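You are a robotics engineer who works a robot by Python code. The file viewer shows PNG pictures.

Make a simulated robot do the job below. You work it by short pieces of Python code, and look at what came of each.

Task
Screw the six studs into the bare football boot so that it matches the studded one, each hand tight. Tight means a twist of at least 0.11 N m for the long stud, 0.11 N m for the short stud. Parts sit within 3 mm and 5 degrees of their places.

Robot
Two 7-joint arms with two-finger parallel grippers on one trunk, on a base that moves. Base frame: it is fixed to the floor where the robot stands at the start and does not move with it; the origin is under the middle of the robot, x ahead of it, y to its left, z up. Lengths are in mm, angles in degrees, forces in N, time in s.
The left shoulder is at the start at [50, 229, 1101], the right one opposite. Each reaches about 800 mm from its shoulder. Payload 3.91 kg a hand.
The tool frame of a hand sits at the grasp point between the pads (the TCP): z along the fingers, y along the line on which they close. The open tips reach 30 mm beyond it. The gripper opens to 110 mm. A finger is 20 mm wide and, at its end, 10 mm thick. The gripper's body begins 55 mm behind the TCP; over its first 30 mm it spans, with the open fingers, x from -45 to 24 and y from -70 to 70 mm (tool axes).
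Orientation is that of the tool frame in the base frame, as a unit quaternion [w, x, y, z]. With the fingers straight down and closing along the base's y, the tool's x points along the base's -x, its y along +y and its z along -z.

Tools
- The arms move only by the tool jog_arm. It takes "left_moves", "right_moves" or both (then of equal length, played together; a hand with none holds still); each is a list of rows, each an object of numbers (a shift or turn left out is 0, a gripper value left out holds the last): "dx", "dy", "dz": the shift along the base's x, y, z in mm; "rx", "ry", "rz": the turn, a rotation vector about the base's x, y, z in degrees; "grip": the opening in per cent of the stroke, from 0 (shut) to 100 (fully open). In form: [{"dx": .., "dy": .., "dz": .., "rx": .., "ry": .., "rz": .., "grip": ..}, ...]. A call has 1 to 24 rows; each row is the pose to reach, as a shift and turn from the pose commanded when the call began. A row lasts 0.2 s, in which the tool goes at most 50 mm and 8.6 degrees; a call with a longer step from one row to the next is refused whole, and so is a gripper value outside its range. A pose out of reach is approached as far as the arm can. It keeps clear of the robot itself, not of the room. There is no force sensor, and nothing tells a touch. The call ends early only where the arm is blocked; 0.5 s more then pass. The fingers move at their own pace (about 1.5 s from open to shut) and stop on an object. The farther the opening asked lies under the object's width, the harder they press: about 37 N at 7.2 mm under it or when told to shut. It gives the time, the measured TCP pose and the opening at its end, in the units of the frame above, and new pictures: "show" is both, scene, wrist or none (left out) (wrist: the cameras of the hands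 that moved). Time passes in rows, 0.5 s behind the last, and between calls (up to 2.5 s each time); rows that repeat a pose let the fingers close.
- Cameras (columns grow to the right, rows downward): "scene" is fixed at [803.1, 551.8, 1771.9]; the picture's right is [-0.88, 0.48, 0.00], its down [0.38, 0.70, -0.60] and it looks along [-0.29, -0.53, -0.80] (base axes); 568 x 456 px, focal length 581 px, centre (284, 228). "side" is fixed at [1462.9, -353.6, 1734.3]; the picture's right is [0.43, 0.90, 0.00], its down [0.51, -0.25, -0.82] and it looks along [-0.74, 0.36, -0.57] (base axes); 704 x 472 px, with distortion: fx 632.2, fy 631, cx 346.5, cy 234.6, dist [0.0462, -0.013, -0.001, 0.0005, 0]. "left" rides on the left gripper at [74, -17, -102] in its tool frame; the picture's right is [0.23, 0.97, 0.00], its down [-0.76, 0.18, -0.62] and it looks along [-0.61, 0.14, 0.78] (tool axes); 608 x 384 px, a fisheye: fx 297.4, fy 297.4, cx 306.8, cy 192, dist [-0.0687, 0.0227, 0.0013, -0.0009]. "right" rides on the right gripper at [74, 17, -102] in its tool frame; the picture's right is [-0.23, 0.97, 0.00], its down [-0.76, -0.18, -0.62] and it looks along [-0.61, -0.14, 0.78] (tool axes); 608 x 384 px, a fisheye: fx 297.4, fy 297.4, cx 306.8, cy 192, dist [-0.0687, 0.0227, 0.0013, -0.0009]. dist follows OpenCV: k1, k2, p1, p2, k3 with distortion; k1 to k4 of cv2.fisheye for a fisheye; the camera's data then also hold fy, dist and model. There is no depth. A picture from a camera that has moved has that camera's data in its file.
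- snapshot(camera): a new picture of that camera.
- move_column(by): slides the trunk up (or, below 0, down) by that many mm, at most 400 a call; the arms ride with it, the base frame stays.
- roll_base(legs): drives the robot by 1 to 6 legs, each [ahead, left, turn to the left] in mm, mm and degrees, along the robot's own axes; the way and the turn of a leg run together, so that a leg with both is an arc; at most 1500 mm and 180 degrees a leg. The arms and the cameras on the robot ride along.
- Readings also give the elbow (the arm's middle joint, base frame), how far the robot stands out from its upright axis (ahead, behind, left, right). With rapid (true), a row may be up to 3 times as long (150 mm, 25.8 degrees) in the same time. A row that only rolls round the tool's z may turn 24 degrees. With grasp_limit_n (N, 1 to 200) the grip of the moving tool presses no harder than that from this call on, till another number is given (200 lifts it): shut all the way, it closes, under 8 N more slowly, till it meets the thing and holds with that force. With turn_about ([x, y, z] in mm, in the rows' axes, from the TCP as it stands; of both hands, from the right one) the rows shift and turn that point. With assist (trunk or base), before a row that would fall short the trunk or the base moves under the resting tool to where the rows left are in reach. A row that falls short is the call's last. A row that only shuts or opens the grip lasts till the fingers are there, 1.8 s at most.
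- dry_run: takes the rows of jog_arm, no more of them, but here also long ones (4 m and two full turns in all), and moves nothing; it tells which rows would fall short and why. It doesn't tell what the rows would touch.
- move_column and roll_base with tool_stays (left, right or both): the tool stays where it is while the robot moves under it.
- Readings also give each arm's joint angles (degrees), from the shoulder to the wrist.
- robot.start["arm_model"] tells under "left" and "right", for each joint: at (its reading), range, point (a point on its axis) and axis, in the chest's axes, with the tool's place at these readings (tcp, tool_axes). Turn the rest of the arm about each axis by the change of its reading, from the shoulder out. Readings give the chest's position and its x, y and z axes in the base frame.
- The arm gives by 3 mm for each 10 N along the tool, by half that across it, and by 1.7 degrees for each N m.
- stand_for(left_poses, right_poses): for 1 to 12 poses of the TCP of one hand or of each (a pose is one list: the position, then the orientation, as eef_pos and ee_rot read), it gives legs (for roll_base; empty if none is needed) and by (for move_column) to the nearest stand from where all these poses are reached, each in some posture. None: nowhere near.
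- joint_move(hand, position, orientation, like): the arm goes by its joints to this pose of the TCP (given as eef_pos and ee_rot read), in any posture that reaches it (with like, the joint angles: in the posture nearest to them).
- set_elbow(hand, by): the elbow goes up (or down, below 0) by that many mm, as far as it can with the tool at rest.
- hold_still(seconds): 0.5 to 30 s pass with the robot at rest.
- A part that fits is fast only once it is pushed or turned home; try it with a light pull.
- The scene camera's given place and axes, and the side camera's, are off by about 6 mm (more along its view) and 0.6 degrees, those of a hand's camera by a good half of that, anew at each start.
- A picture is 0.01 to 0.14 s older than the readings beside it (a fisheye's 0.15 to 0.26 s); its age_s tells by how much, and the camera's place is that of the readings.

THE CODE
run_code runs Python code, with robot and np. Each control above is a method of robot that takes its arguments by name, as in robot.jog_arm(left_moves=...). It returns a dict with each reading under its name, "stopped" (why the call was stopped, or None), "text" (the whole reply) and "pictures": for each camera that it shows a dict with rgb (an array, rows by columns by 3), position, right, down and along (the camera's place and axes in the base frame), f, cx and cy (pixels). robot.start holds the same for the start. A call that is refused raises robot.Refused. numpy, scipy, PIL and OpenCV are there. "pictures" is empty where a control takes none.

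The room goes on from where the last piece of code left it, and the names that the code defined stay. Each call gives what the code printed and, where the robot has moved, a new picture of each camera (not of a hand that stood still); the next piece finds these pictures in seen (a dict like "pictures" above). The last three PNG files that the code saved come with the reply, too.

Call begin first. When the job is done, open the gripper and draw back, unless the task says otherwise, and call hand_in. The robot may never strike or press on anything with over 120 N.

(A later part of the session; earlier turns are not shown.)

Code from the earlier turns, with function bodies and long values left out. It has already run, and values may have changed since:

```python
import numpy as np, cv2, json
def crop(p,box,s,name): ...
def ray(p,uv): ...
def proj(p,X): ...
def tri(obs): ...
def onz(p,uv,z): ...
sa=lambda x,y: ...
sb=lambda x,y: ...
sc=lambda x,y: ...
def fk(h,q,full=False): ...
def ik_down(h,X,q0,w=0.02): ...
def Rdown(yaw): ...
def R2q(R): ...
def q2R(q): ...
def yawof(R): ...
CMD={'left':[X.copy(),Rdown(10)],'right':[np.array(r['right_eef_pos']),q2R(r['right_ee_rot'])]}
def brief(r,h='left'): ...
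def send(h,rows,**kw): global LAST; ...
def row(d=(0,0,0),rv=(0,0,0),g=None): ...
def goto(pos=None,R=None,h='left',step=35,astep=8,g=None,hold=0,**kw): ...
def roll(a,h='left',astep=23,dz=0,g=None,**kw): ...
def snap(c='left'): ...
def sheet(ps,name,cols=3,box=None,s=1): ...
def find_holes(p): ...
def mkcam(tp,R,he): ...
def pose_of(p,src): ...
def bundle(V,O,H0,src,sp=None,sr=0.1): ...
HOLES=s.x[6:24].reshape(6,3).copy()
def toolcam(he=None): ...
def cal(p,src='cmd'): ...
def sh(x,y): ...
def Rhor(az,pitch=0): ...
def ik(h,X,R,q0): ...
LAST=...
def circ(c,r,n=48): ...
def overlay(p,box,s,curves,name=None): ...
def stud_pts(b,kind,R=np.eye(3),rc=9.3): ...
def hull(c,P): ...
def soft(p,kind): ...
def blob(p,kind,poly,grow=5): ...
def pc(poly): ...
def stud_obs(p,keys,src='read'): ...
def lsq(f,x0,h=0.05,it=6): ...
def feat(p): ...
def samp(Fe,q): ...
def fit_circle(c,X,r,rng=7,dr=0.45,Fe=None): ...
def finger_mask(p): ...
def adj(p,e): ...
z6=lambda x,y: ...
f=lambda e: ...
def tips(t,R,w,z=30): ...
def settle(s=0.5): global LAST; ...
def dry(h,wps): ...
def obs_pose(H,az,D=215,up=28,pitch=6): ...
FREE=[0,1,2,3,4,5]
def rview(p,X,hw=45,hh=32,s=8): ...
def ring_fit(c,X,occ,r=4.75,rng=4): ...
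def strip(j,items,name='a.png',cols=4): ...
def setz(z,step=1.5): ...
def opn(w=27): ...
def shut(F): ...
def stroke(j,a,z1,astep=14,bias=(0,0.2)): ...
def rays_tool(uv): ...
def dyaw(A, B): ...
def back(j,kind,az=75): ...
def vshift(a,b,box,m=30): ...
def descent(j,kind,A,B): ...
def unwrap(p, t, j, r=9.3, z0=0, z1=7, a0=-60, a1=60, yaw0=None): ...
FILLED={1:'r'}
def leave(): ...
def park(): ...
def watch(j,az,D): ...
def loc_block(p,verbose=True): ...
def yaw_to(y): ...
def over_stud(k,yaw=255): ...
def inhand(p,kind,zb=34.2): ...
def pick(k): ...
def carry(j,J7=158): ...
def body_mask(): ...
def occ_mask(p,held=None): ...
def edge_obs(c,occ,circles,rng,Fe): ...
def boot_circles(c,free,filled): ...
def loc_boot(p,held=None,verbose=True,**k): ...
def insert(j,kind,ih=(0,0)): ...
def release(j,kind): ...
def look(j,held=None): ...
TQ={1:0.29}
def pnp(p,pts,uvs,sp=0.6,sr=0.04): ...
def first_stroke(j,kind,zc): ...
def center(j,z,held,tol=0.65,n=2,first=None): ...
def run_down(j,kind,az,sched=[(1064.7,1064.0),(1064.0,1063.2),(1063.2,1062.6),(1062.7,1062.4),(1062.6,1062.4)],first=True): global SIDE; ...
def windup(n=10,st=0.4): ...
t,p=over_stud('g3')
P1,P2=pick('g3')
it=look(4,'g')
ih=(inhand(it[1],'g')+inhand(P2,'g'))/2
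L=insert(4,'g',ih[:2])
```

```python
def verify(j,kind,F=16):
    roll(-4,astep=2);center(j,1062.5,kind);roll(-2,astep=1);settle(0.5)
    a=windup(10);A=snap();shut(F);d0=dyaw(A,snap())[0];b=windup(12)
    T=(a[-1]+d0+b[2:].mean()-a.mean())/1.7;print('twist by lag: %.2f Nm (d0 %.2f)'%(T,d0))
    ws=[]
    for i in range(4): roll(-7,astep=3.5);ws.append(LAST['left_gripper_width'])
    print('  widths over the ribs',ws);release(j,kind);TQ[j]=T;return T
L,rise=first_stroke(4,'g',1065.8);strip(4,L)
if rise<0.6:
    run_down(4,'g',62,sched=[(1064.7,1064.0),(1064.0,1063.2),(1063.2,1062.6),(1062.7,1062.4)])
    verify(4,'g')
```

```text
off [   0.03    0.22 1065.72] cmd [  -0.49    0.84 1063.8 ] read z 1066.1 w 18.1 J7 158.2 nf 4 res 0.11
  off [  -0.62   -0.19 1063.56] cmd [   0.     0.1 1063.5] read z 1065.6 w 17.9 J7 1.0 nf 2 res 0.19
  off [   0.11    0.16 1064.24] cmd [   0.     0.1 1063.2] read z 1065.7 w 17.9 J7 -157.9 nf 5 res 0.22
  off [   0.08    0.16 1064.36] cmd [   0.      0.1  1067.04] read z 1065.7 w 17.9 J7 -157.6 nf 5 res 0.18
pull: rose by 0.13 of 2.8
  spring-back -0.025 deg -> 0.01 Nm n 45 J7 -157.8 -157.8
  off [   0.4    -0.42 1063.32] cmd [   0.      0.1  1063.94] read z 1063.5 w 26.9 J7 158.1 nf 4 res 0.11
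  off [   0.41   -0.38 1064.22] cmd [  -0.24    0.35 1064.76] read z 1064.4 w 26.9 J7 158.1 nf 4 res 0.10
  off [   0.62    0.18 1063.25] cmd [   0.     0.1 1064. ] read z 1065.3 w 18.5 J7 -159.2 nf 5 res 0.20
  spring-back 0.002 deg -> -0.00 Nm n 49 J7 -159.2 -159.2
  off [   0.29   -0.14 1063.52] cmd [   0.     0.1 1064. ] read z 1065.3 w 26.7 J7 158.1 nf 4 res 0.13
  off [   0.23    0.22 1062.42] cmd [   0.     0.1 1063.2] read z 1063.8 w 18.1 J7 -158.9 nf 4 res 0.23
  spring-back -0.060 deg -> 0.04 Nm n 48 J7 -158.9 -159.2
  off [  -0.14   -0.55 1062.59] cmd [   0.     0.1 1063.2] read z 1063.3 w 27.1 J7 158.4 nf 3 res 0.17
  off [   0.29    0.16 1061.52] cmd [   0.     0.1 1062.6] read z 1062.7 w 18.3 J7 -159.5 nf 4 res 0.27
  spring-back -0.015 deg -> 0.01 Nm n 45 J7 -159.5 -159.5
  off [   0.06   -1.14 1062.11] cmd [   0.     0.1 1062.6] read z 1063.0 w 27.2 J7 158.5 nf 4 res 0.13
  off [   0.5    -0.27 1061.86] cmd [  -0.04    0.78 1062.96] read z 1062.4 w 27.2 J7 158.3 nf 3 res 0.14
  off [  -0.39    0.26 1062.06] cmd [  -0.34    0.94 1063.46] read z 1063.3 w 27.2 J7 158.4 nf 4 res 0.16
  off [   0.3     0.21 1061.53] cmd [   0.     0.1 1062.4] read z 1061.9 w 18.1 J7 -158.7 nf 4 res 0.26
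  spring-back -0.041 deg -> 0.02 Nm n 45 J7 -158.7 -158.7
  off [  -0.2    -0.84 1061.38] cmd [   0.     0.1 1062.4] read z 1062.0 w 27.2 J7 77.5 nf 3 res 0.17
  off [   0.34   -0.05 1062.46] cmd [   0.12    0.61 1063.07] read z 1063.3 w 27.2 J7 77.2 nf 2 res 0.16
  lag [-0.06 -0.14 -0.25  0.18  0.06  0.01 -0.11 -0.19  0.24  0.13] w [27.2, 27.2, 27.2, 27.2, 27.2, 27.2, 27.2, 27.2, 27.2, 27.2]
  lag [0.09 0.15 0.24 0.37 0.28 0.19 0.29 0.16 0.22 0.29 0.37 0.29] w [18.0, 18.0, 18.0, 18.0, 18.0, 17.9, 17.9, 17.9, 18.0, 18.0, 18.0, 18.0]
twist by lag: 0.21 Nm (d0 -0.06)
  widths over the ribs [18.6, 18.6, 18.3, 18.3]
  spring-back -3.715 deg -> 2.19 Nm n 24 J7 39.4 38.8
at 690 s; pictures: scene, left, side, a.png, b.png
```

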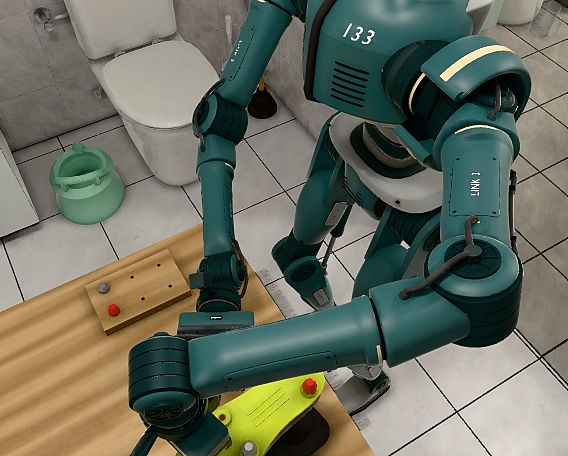

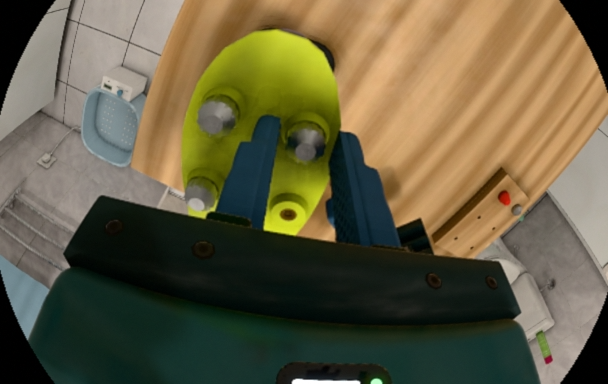

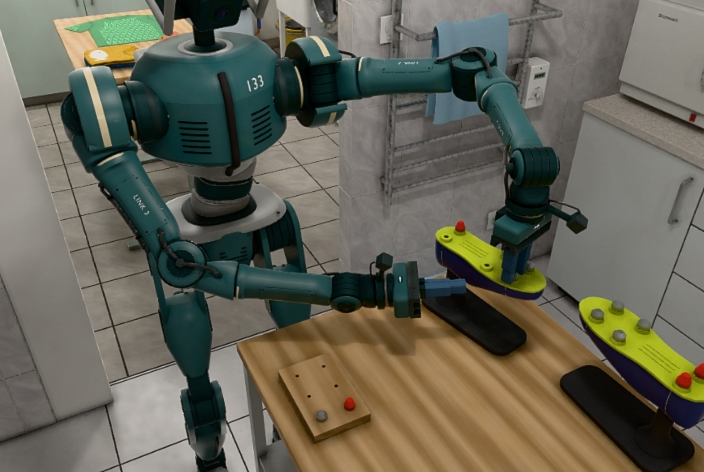

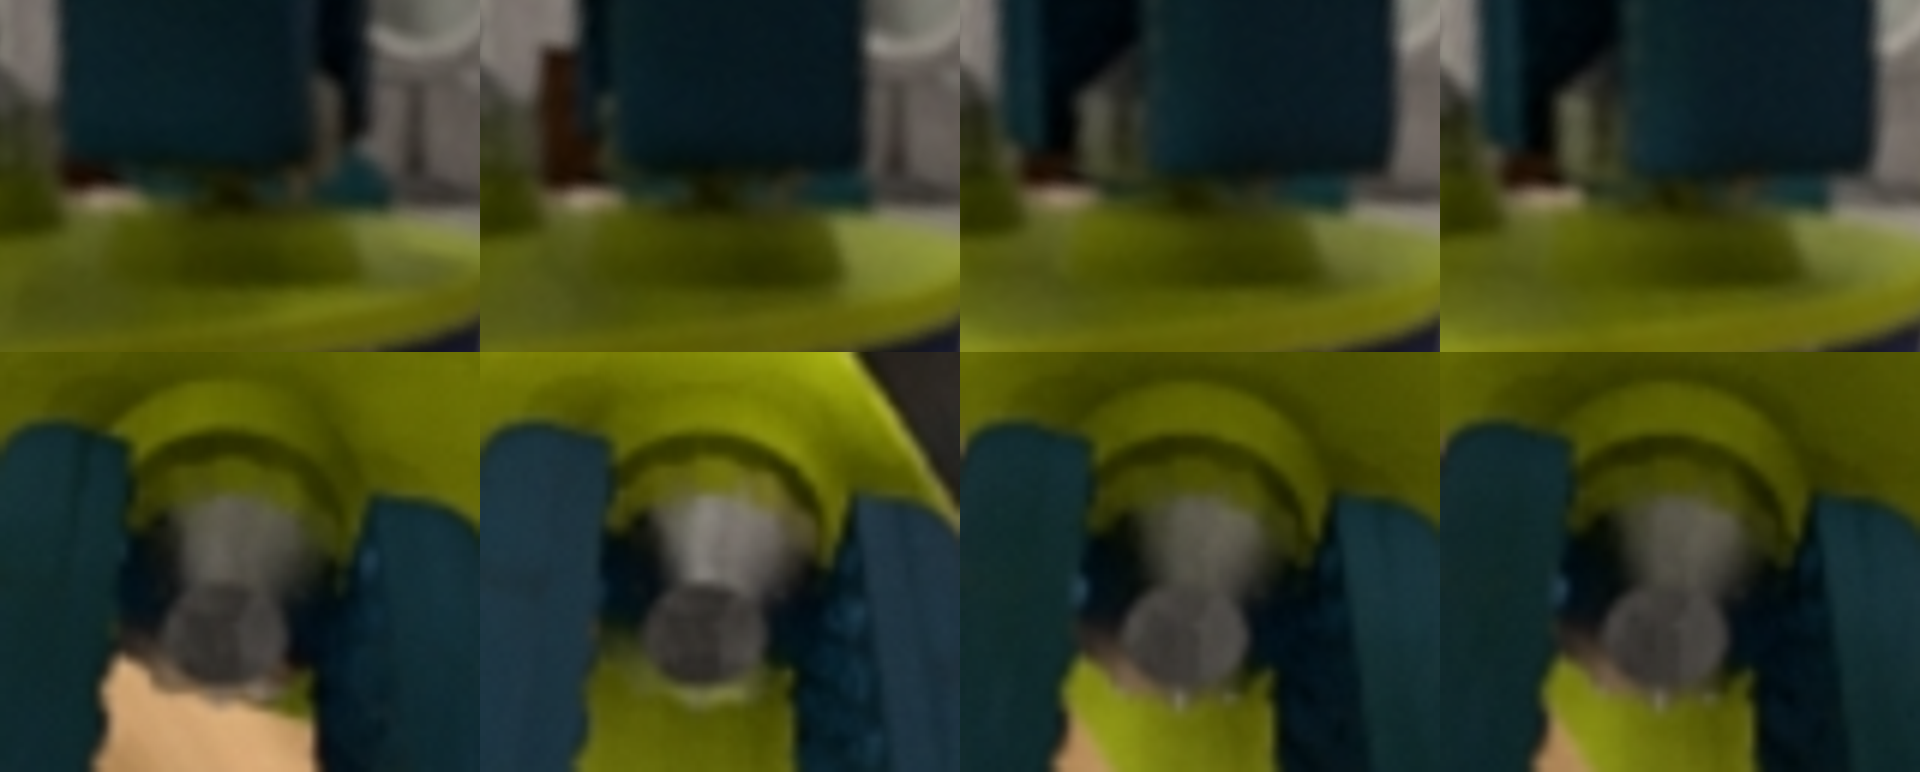

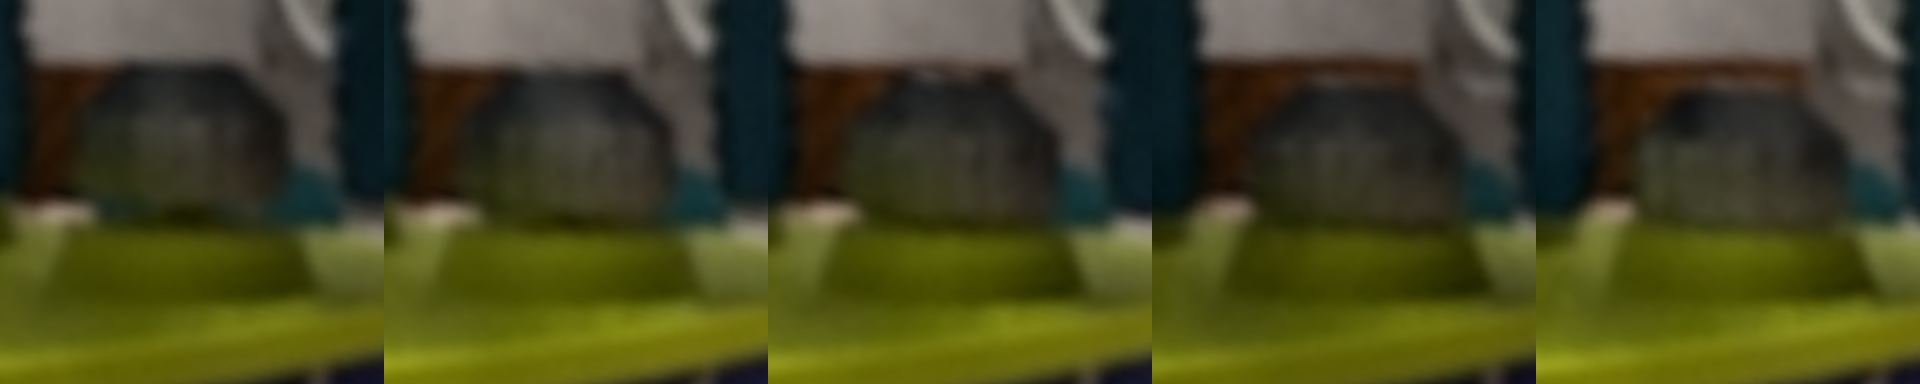

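```python
FILLED[4]='g';FREE.remove(4)
leave();park()
t,p=over_stud('g4');X=inhand(p,'g',t[2]-878);brief(LAST);crop(p,(235,75,385,195),5,'a.png')
```

```text
block loc [818.42 -89.71 935.8 ] rot [-0.    0.02  0.02] maxres 3.33 ['g1', 'g2', 'g3', 'g4', 'r1', 'r2'] cmd [817.28 -88.59 935.  ]
  block loc [816.08 -88.26 918.02] rot [0.01 0.02 0.07] maxres 0.46 ['g1', 'g2', 'g3', 'g4', 'r1', 'r2'] cmd [816.14 -87.47 917.2 ]
  block loc [816.9  -88.62 912.14] rot [0.01 0.03 0.07] maxres 0.52 ['g1', 'g2', 'g3', 'g4', 'r1', 'r2'] cmd [817.34 -87.81 911.09]
  in hand [-0.28  0.5  21.94] score 0.31 w 34.4
t 707.4 left [817.0, -87.9, 911.2] yaw -104.86 z-axis [ 0.16 -0.02] w 34.4 J [83.8, -6.4, -116.3, 40.5, -74.1, 68.9, 120.4] stopped None
at 707 s; pictures: scene, right, left, side, a.png
```

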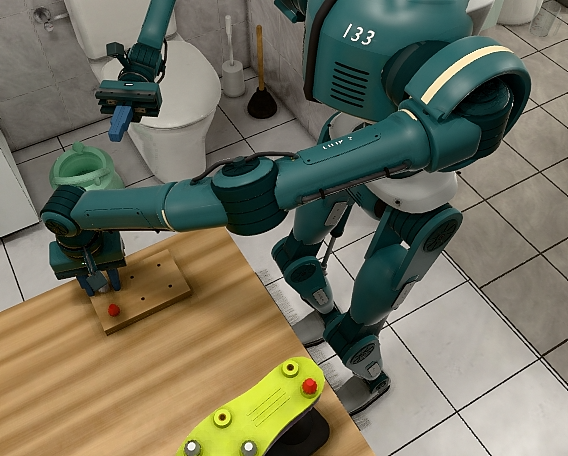

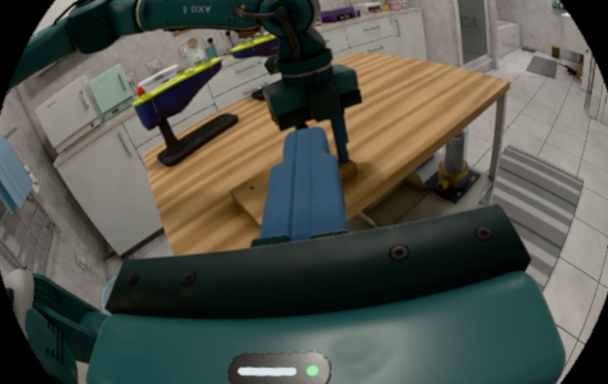

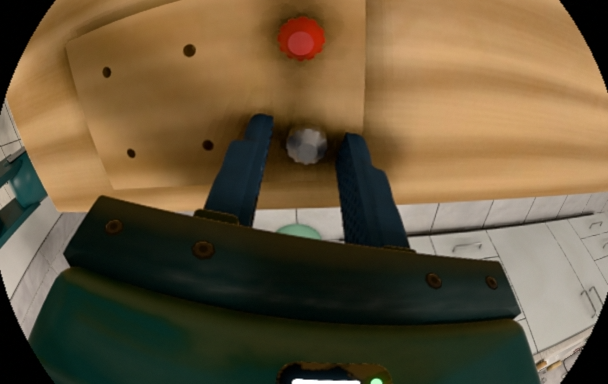

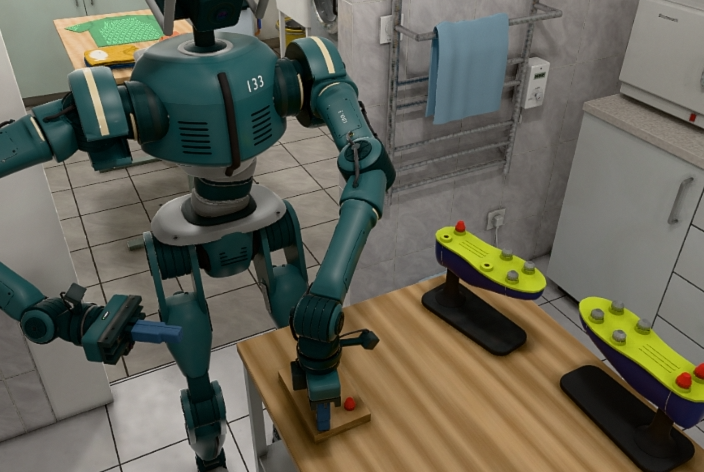

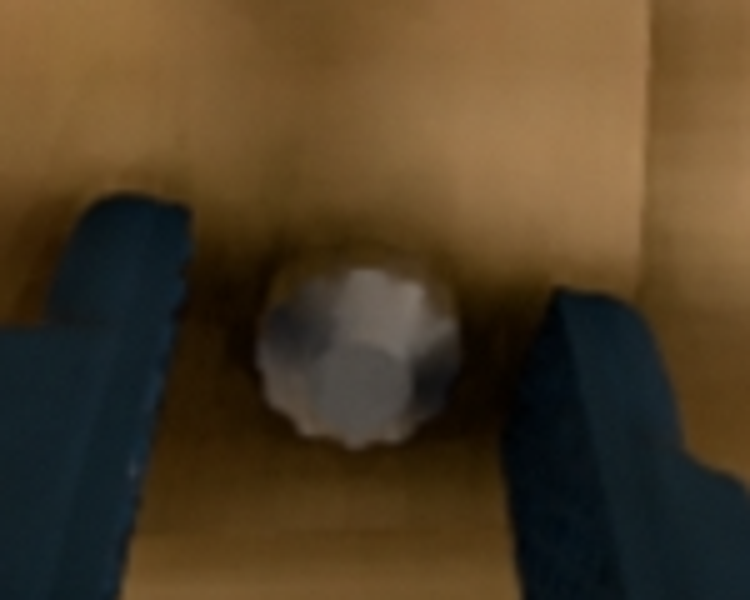

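```python
P1,P2=pick('g4');carry(2);watch(2,68,210)
it=look(2,'g');ih=(inhand(it[1],'g')+inhand(P2,'g'))/2
goto(CMD['left'][0]+np.r_[HOLES[2][:2],1073]-it[0],step=4,hold=1)
L=insert(2,'g',ih[:2]);strip(2,L[-4:]);sheet([P1,P2,it[1]],'b.png',3,(265,100,355,190),5)
```

```text
in hand [-0.24 -0.09 22.  ] score 0.40 w 18.0
  in hand [-0.27 -0.18 22.  ] score 0.47 w 18.0
t 719.6 left [746.8, 274.8, 1085.7] yaw -50.41 z-axis [-0.16  0.2 ] w 18.0 J [116.5, 55.4, -123.1, 89.1, -75.1, 80.0, 157.5] stopped None
t 725.6 right [692.1, 189.5, 992.3] yaw 67.88 z-axis [21.4  52.82] w 0.0 J [47.6, -4.2, -87.2, 67.5, -109.8, -17.5, -21.7] stopped None
  elbow [530.3, -266.1, 1038.2]
  off [   0.96   -0.48 1084.65] cmd [   0.    0. 1085.] read z 1086.1 w 18.0 J7 157.5 nf 7 res 0.14
  in hand [-0.18 -0.05 22.  ] score 0.47 w 18.0
  in hand [-0.27 -0.18 22.  ] score 0.47 w 18.0
  off [  -0.63    0.31 1073.01] cmd [  -0.96    0.48 1073.35] read z 1073.8 w 18.0 J7 157.8 nf 6 res 0.18
  off [  -0.69    0.22 1069.01] cmd [  -0.56    0.44 1070.02] read z 1070.1 w 18.0 J7 157.8 nf 6 res 0.18
  off [  -0.66    0.27 1069.05] cmd [  -0.11    0.46 1070.28] read z 1070.1 w 18.0 J7 157.8 nf 6 res 0.17
  off [  -0.65    0.27 1070.02] cmd [   0.31    0.45 1070.5 ] read z 1070.0 w 18.0 J7 157.8 nf 6 res 0.18
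  off [   0.17   -0.24 1068.9 ] cmd [   0.73    0.43 1069.86] read z 1070.0 w 18.0 J7 157.8 nf 6 res 0.21
  off [   0.22   -0.19 1069.94] cmd [   0.58    0.77 1070.22] read z 1070.5 w 18.0 J7 157.8 nf 6 res 0.18
  off [   0.2     0.83 1068.37] cmd [   0.47    0.95 1068.82] read z 1068.4 w 18.0 J7 157.7 nf 6 res 0.17
  off [  -0.29   -0.03 1067.27] cmd [   0.37    0.71 1067.42] read z 1068.3 w 18.0 J7 157.9 nf 6 res 0.18
  off [  -0.05   -0.12 1066.16] cmd [   0.37    0.71 1066.02] read z 1066.7 w 18.0 J7 157.9 nf 6 res 0.17
  off [   0.26   -0.22 1064.98] cmd [   0.37    0.71 1064.62] read z 1065.6 w 18.0 J7 157.8 nf 6 res 0.17
at 741 s; pictures: scene, right, left, side, a.png, b.png
```

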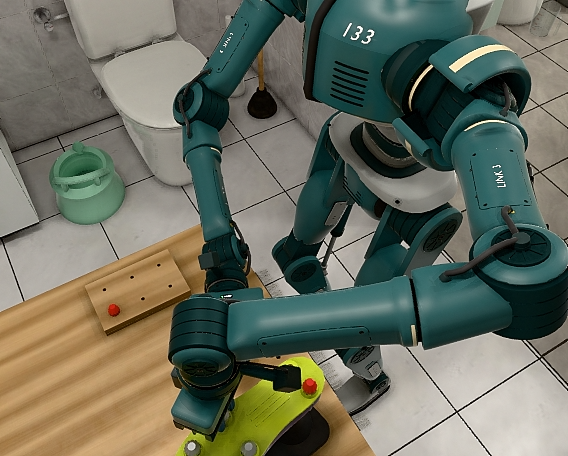

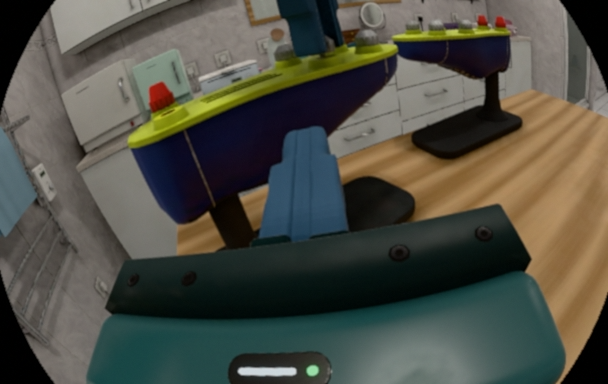

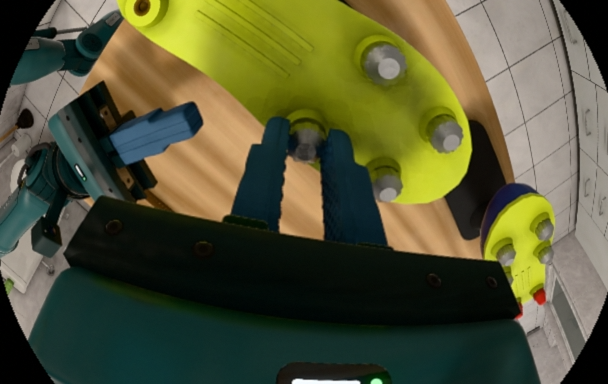

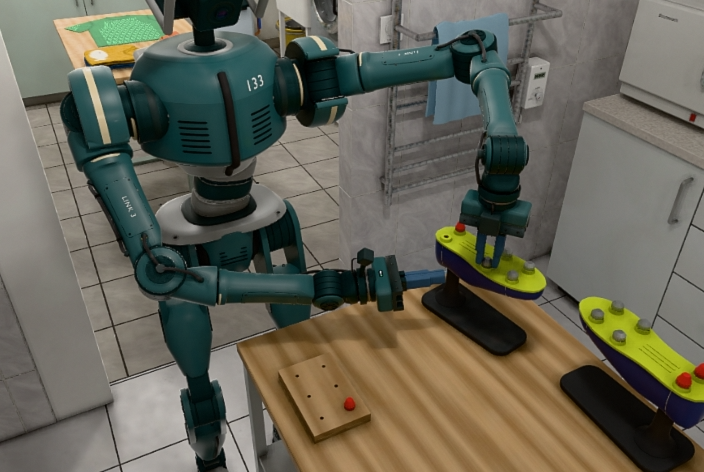

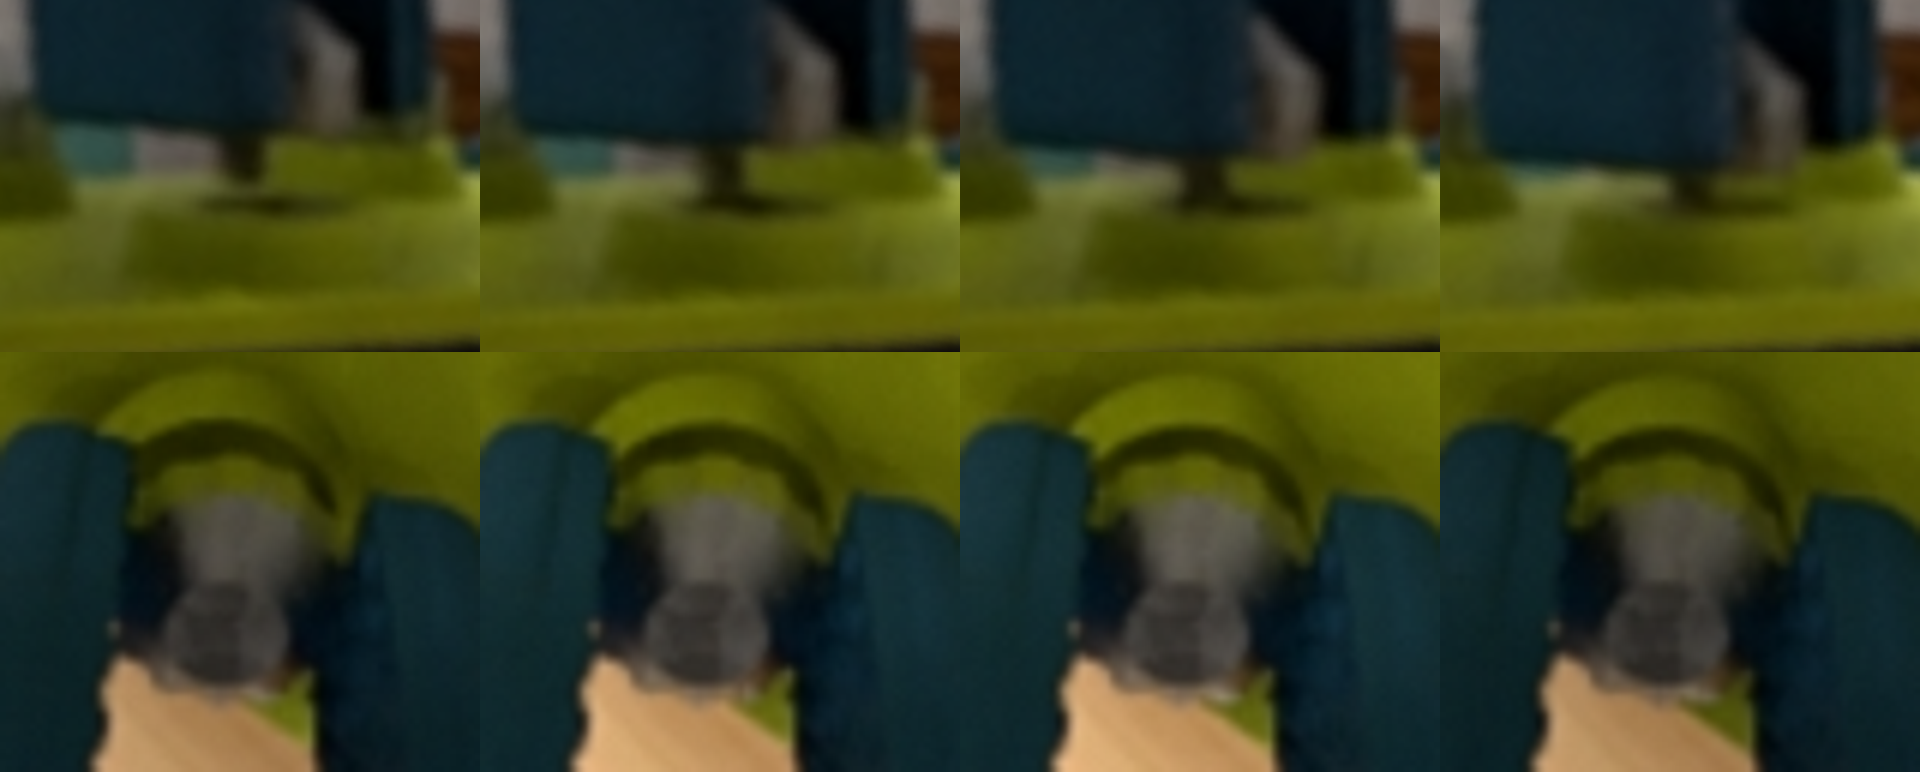

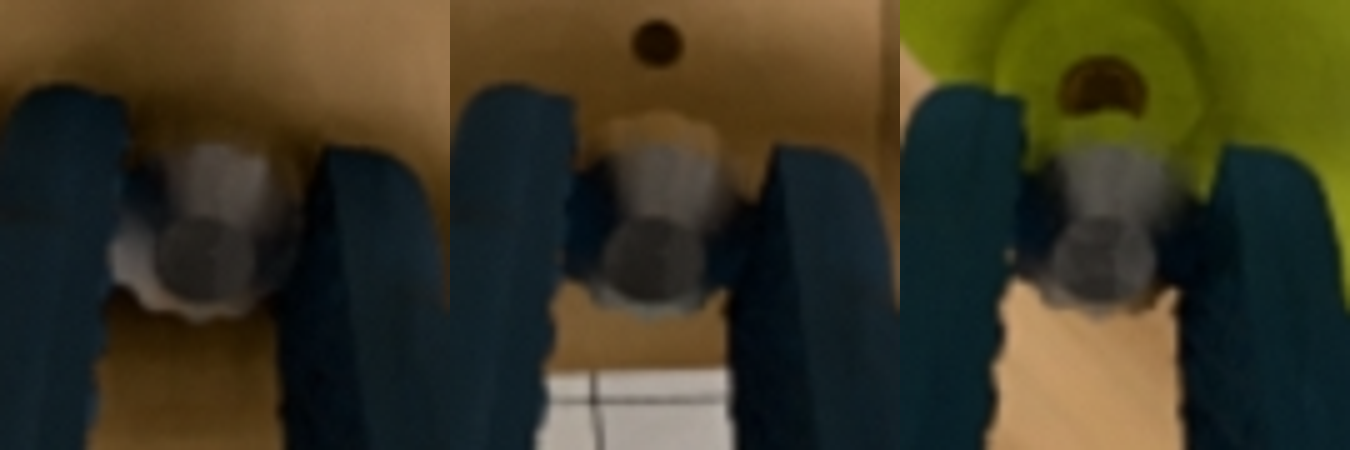

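```python
def first_stroke(j,kind,zc):
    setz(zc-2.0,0.75);L=[look(j,kind)]
    for z in(zc-2.3,zc-2.6):
        r=stroke(j,-159,z,astep=12,bias=(0,0.1));assert not r['stopped'];L.append(look(j,kind))
    z=L[-1][0][2];setz(zc+2.6,1);L.append(look(j,kind));print('pull: rose by %.2f'%(L[-1][0][2]-z));setz(zc-0.7,1)
    return L,L[-1][0][2]-z
_rel=release
def release(j,kind): settle(0.5);return _rel(j,kind)
L,rise=first_stroke(2,'g',1065.6);strip(2,L)
if rise<0.6:
    run_down(2,'g',68,sched=[(1064.5,1064.0),(1063.8,1063.2),(1063.1,1062.6),(1062.6,1062.4)])
    verify(2,'g')
```

```text
off [   0.27   -0.22 1065.01] cmd [   0.37    0.71 1063.6 ] read z 1065.6 w 18.0 J7 157.8 nf 6 res 0.20
  off [  -0.51   -0.12 1064.5 ] cmd [   0.     0.1 1063.3] read z 1065.2 w 18.0 J7 -0.1 nf 4 res 0.10
  off [  -0.65   -0.4  1064.71] cmd [   0.     0.1 1063. ] read z 1064.7 w 18.1 J7 -159.2 nf 2 res 0.26
  off [   0.58    0.16 1063.38] cmd [   0.     0.1 1068.2] read z 1064.8 w 18.0 J7 -159.2 nf 3 res 0.14
pull: rose by -1.33
  spring-back -0.031 deg -> 0.02 Nm n 50 J7 -159.2 -159.0
  off [   0.03   -0.28 1065.12] cmd [   0.     0.1 1064.9] read z 1065.6 w 26.7 J7 158.7 nf 6 res 0.19
  off [   0.04    0.02 1064.46] cmd [   0.     0.1 1064. ] read z 1064.8 w 18.5 J7 -159.3 nf 3 res 0.18
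  spring-back -0.014 deg -> 0.01 Nm n 44 J7 -159.2 -159.2
  off [   0.07   -0.07 1063.62] cmd [   0.     0.1 1064. ] read z 1064.5 w 26.2 J7 158.8 nf 5 res 0.15
  off [  -0.84   -0.39 1063.92] cmd [   0.     0.1 1063.2] read z 1064.0 w 18.2 J7 -158.7 nf 2 res 0.11
  spring-back -0.014 deg -> 0.01 Nm n 45 J7 -158.7 -158.6
  off [  -0.41   -0.29 1062.87] cmd [   0.     0.1 1063.2] read z 1063.7 w 27.3 J7 159.0 nf 5 res 0.13
  off [  -0.52   -0.25 1062.58] cmd [   0.     0.1 1062.6] read z 1063.9 w 18.2 J7 -159.1 nf 2 res 0.09
  spring-back -0.002 deg -> 0.00 Nm n 46 J7 -159.1 -159.1
  off [  -0.41   -0.74 1062.  ] cmd [   0.     0.1 1062.6] read z 1062.7 w 26.7 J7 158.9 nf 6 res 0.14
  off [  -0.09   -0.21 1062.13] cmd [   0.24    0.54 1062.96] read z 1062.5 w 26.7 J7 158.8 nf 5 res 0.14
  off [  -1.2     0.07 1062.13] cmd [   0.     0.1 1062.4] read z 1063.3 w 18.6 J7 -158.8 nf 2 res 0.09
  spring-back -0.340 deg -> 0.20 Nm n 49 J7 -158.8 -159.1
  off [   0.09   -0.56 1061.85] cmd [   0.     0.1 1062.4] read z 1062.9 w 27.2 J7 92.7 nf 5 res 0.13
  lag [-0.1   0.34  0.23  0.16  0.06  0.13  0.02 -0.06  0.34  0.24] w [27.2, 27.2, 27.2, 27.2, 27.2, 27.2, 27.2, 27.2, 27.2, 27.2]
  lag [ 0.   -0.05  0.01  0.04  0.08  0.1   0.08  0.07  0.05  0.04  0.01  0.04] w [18.5, 18.5, 18.5, 18.5, 18.5, 18.5, 18.5, 18.5, 18.5, 18.5, 18.5, 18.6]
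twist by lag: 0.10 Nm (d0 0.01)
  widths over the ribs [18.1, 18.2, 18.3, 18.5]
  spring-back -0.014 deg -> 0.01 Nm n 23 J7 54.2 54.2
at 851 s; pictures: scene, left, side, a.png, b.png
```

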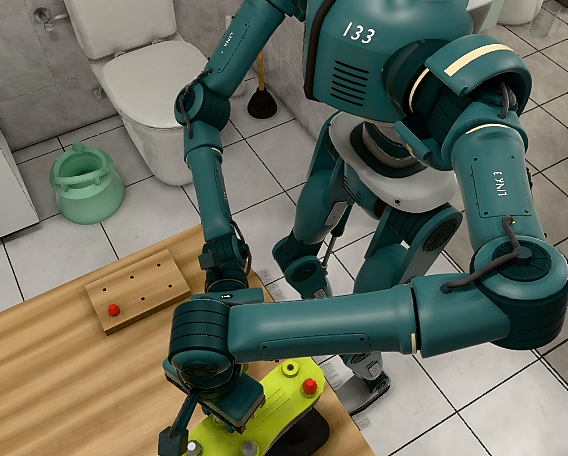

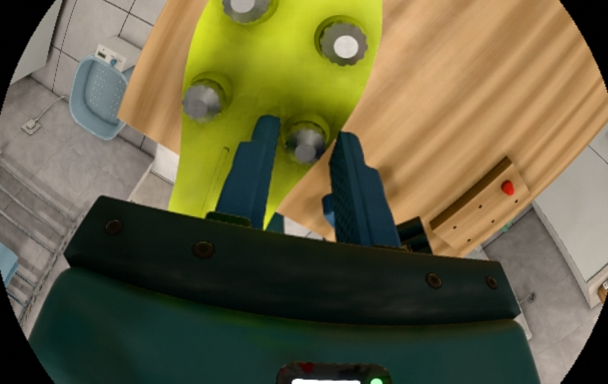

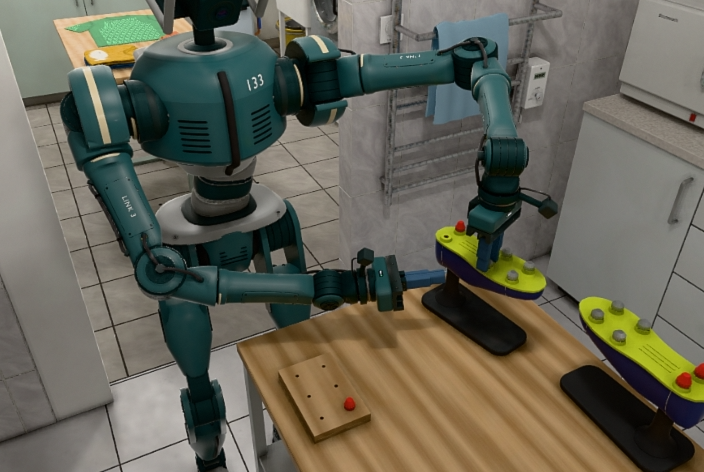

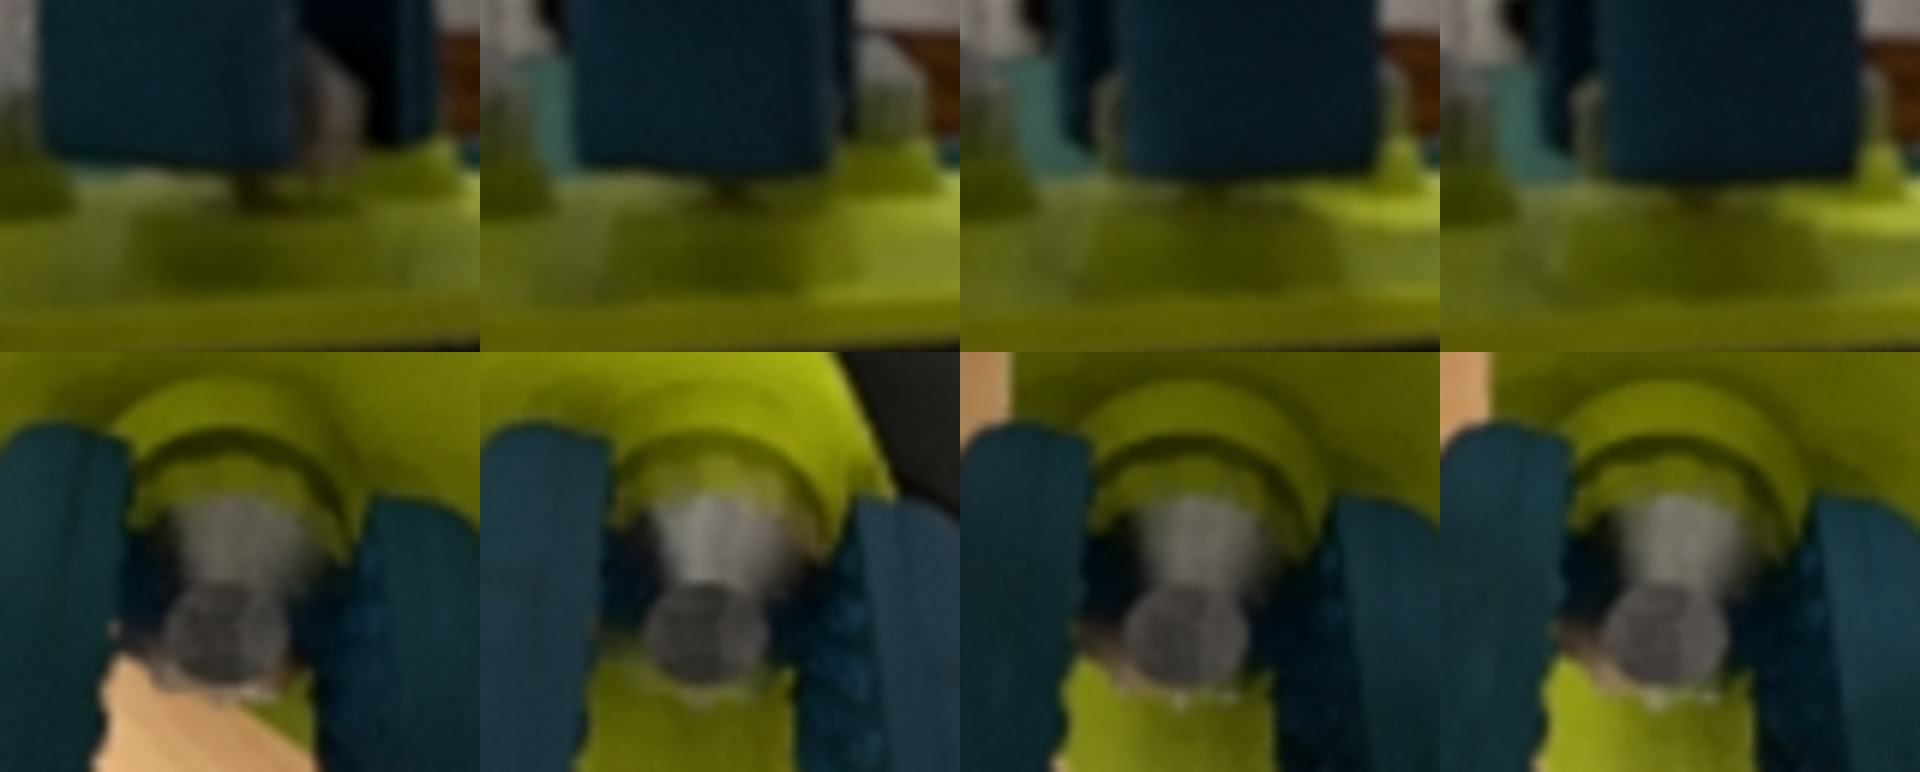

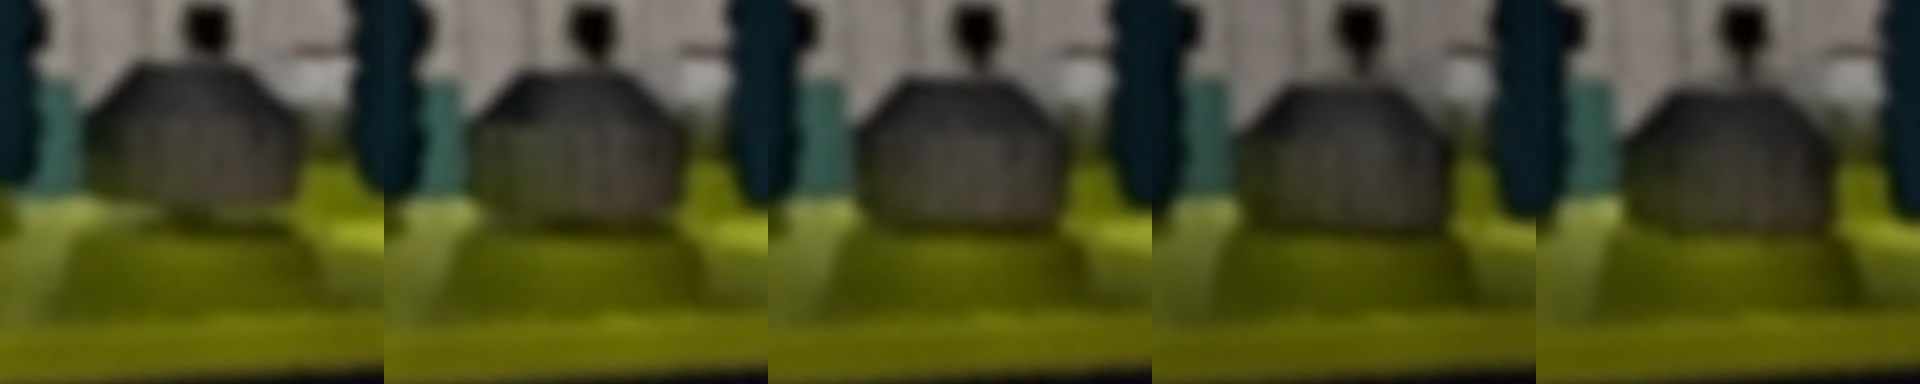

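```python
def lagrun(n=24,st=1.3):
    out=[];ws=[]
    for i in range(n):
        r=send('left',[row(rv=(0,0,-st))]*2)
        out.append((yawof(q2R(r['left_ee_rot']))-yawof(CMD['left'][1])+180)%360-180);ws.append(r['left_gripper_width'])
    out=np.array(out);print('  lag',out.round(2).tolist(),'mean %.3f'%out[1:].mean(),'w',min(ws),max(ws));return out
roll(75);roll(-4,astep=2);center(2,1062.4,'g')
print('open');a=lagrun()
print('16');shut(16);b=lagrun();opn();center(2,1062.4,'g')
print('28');shut(28);c_=lagrun();it=look(2,'g');release(2,'g')
for nm,v in(('16',b),('28',c_)): print(nm,'mean %.2f peak %.2f Nm'%((v[1:].mean()-a[1:].mean())/1.7,(np.sort(v)[-4:].mean()-np.sort(a)[-4:].mean())/1.7))
```

```text
off [  -0.22    0.2  1061.95] cmd [   0.     0.1 1062.4] read z 1062.5 w 27.5 J7 124.7 nf 5 res 0.13
open
  lag [-0.12, 0.13, -0.03, 0.13, -0.02, -0.02, 0.31, 0.07, -0.09, 0.15, -0.01, -0.09, 0.15, -0.02, 0.23, -0.1, -0.2, 0.21, 0.11, 0.01, 0.01, -0.03, 0.19, -0.07] mean 0.043 w 27.5 27.5
16
  lag [0.31, 0.27, 0.24, 0.3, 0.17, 0.03, 0.05, 0.32, 0.19, -0.05, 0.33, 0.04, 0.21, 0.33, 0.04, 0.21, 0.17, 0.13, 0.41, 0.26, 0.22, 0.22, 0.28, 0.28] mean 0.203 w 18.1 18.6
  off [   0.01   -0.16 1061.42] cmd [   0.     0.1 1062.4] read z 1062.9 w 27.3 J7 62.6 nf 2 res 0.18
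  off [  -0.     -0.13 1061.48] cmd [  -0.01    0.2  1062.99] read z 1062.9 w 27.3 J7 62.6 nf 2 res 0.18
  off [  -0.03   -0.09 1062.44] cmd [  -0.01    0.28 1063.54] read z 1063.1 w 27.3 J7 62.6 nf 2 res 0.20
28
  lag [0.38, 0.38, 0.37, 0.36, 0.24, 0.35, 0.26, 0.25, -0.09, 0.07, 0.42, 0.1, 0.24, -0.09, 0.29, 0.21, 0.23, 0.38, 0.54, 0.35, 0.5, 0.76, 0.34, 0.49] mean 0.303 w 17.7 18.5
  off [  -0.58   -0.03 1062.93] cmd [  -0.01    0.28 1063.54] read z 1064.5 w 17.8 J7 32.1 nf 4 res 0.14
  spring-back -0.492 deg -> 0.29 Nm n 35 J7 32.1 31.6
16 mean 0.09 peak 0.07 Nm
28 mean 0.15 peak 0.20 Nm
at 901 s; pictures: scene, left, side
```

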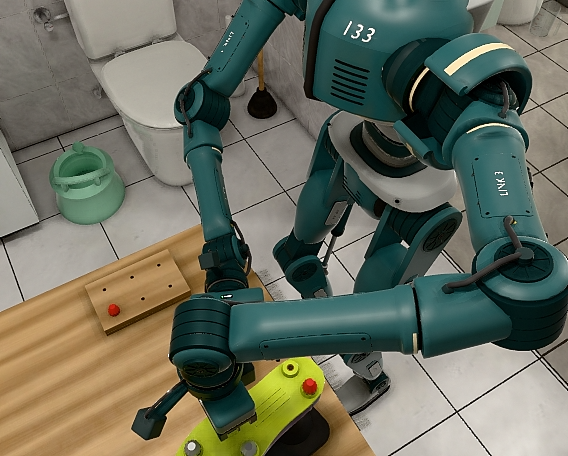

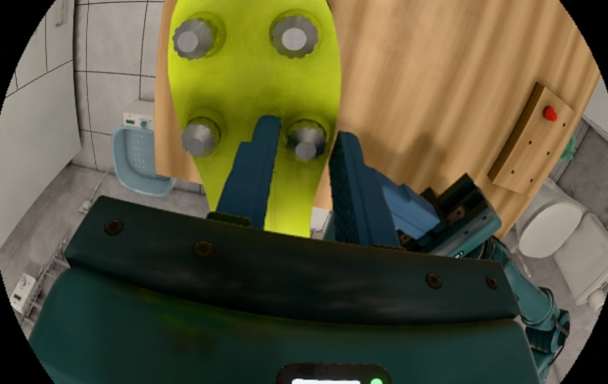

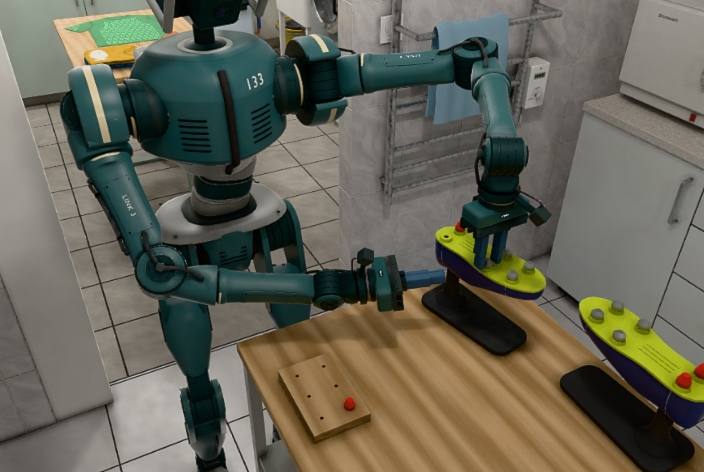

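```python
def final(j,kind,J0=100,base_=None):
    roll(J0+4-LAST['left_joint angles'][6]);roll(-4,astep=2)
    a=lagrun(16) if base_ is None else base_
    it=center(j,1062.3,kind);shut(200);settle(0.5);print('  w',LAST['left_gripper_width']);A=look(j,kind)
    roll(-45,astep=3);b=lagrun(24);B=look(j,kind);release(j,kind)
    T=(b[1:].mean()-a[1:].mean())/1.7;print('stud',j,'mean %.2f peak %.2f Nm'%(T,(np.sort(b)[-4:].mean()-np.sort(a)[-4:].mean())/1.7));TQ[j]=T
    return [A,B]
L=final(2,'g',120);strip(2,L)
```

```text
lag [-0.02, 0.14, -0.1, 0.23, 0.07, -0.09, 0.23, -0.01, -0.01, 0.23, -0.19, 0.22, 0.05, -0.05, 0.11, 0.1] mean 0.063 w 27.0 27.0
  off [  -0.43   -0.66 1063.24] cmd [  -0.01    0.28 1063.54] read z 1063.5 w 27.0 J7 98.9 nf 6 res 0.13
  off [   0.04    0.22 1062.19] cmd [   0.25    0.67 1062.97] read z 1062.0 w 27.0 J7 98.7 nf 5 res 0.14
  w 17.5
  off [   0.38    0.09 1062.2 ] cmd [   0.25    0.67 1062.97] read z 1062.0 w 17.5 J7 98.7 nf 5 res 0.14
  lag [0.23, 0.36, 0.49, 0.28, 0.19, 0.21, -0.0, 0.02, 0.17, 0.2, 0.24, 0.16, 0.42, 0.68, 0.61, 0.53, 0.68, 0.61, 0.53, 0.57, 0.61, 0.31, 0.34, 0.61] mean 0.383 w 17.5 18.0
  off [  -0.03    0.14 1062.11] cmd [   0.25    0.67 1062.97] read z 1063.7 w 18.0 J7 23.2 nf 3 res 0.21
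  spring-back -0.490 deg -> 0.29 Nm n 28 J7 23.2 22.7
stud 2 mean 0.19 peak 0.25 Nm
at 936 s; pictures: scene, left, side, a.png
```

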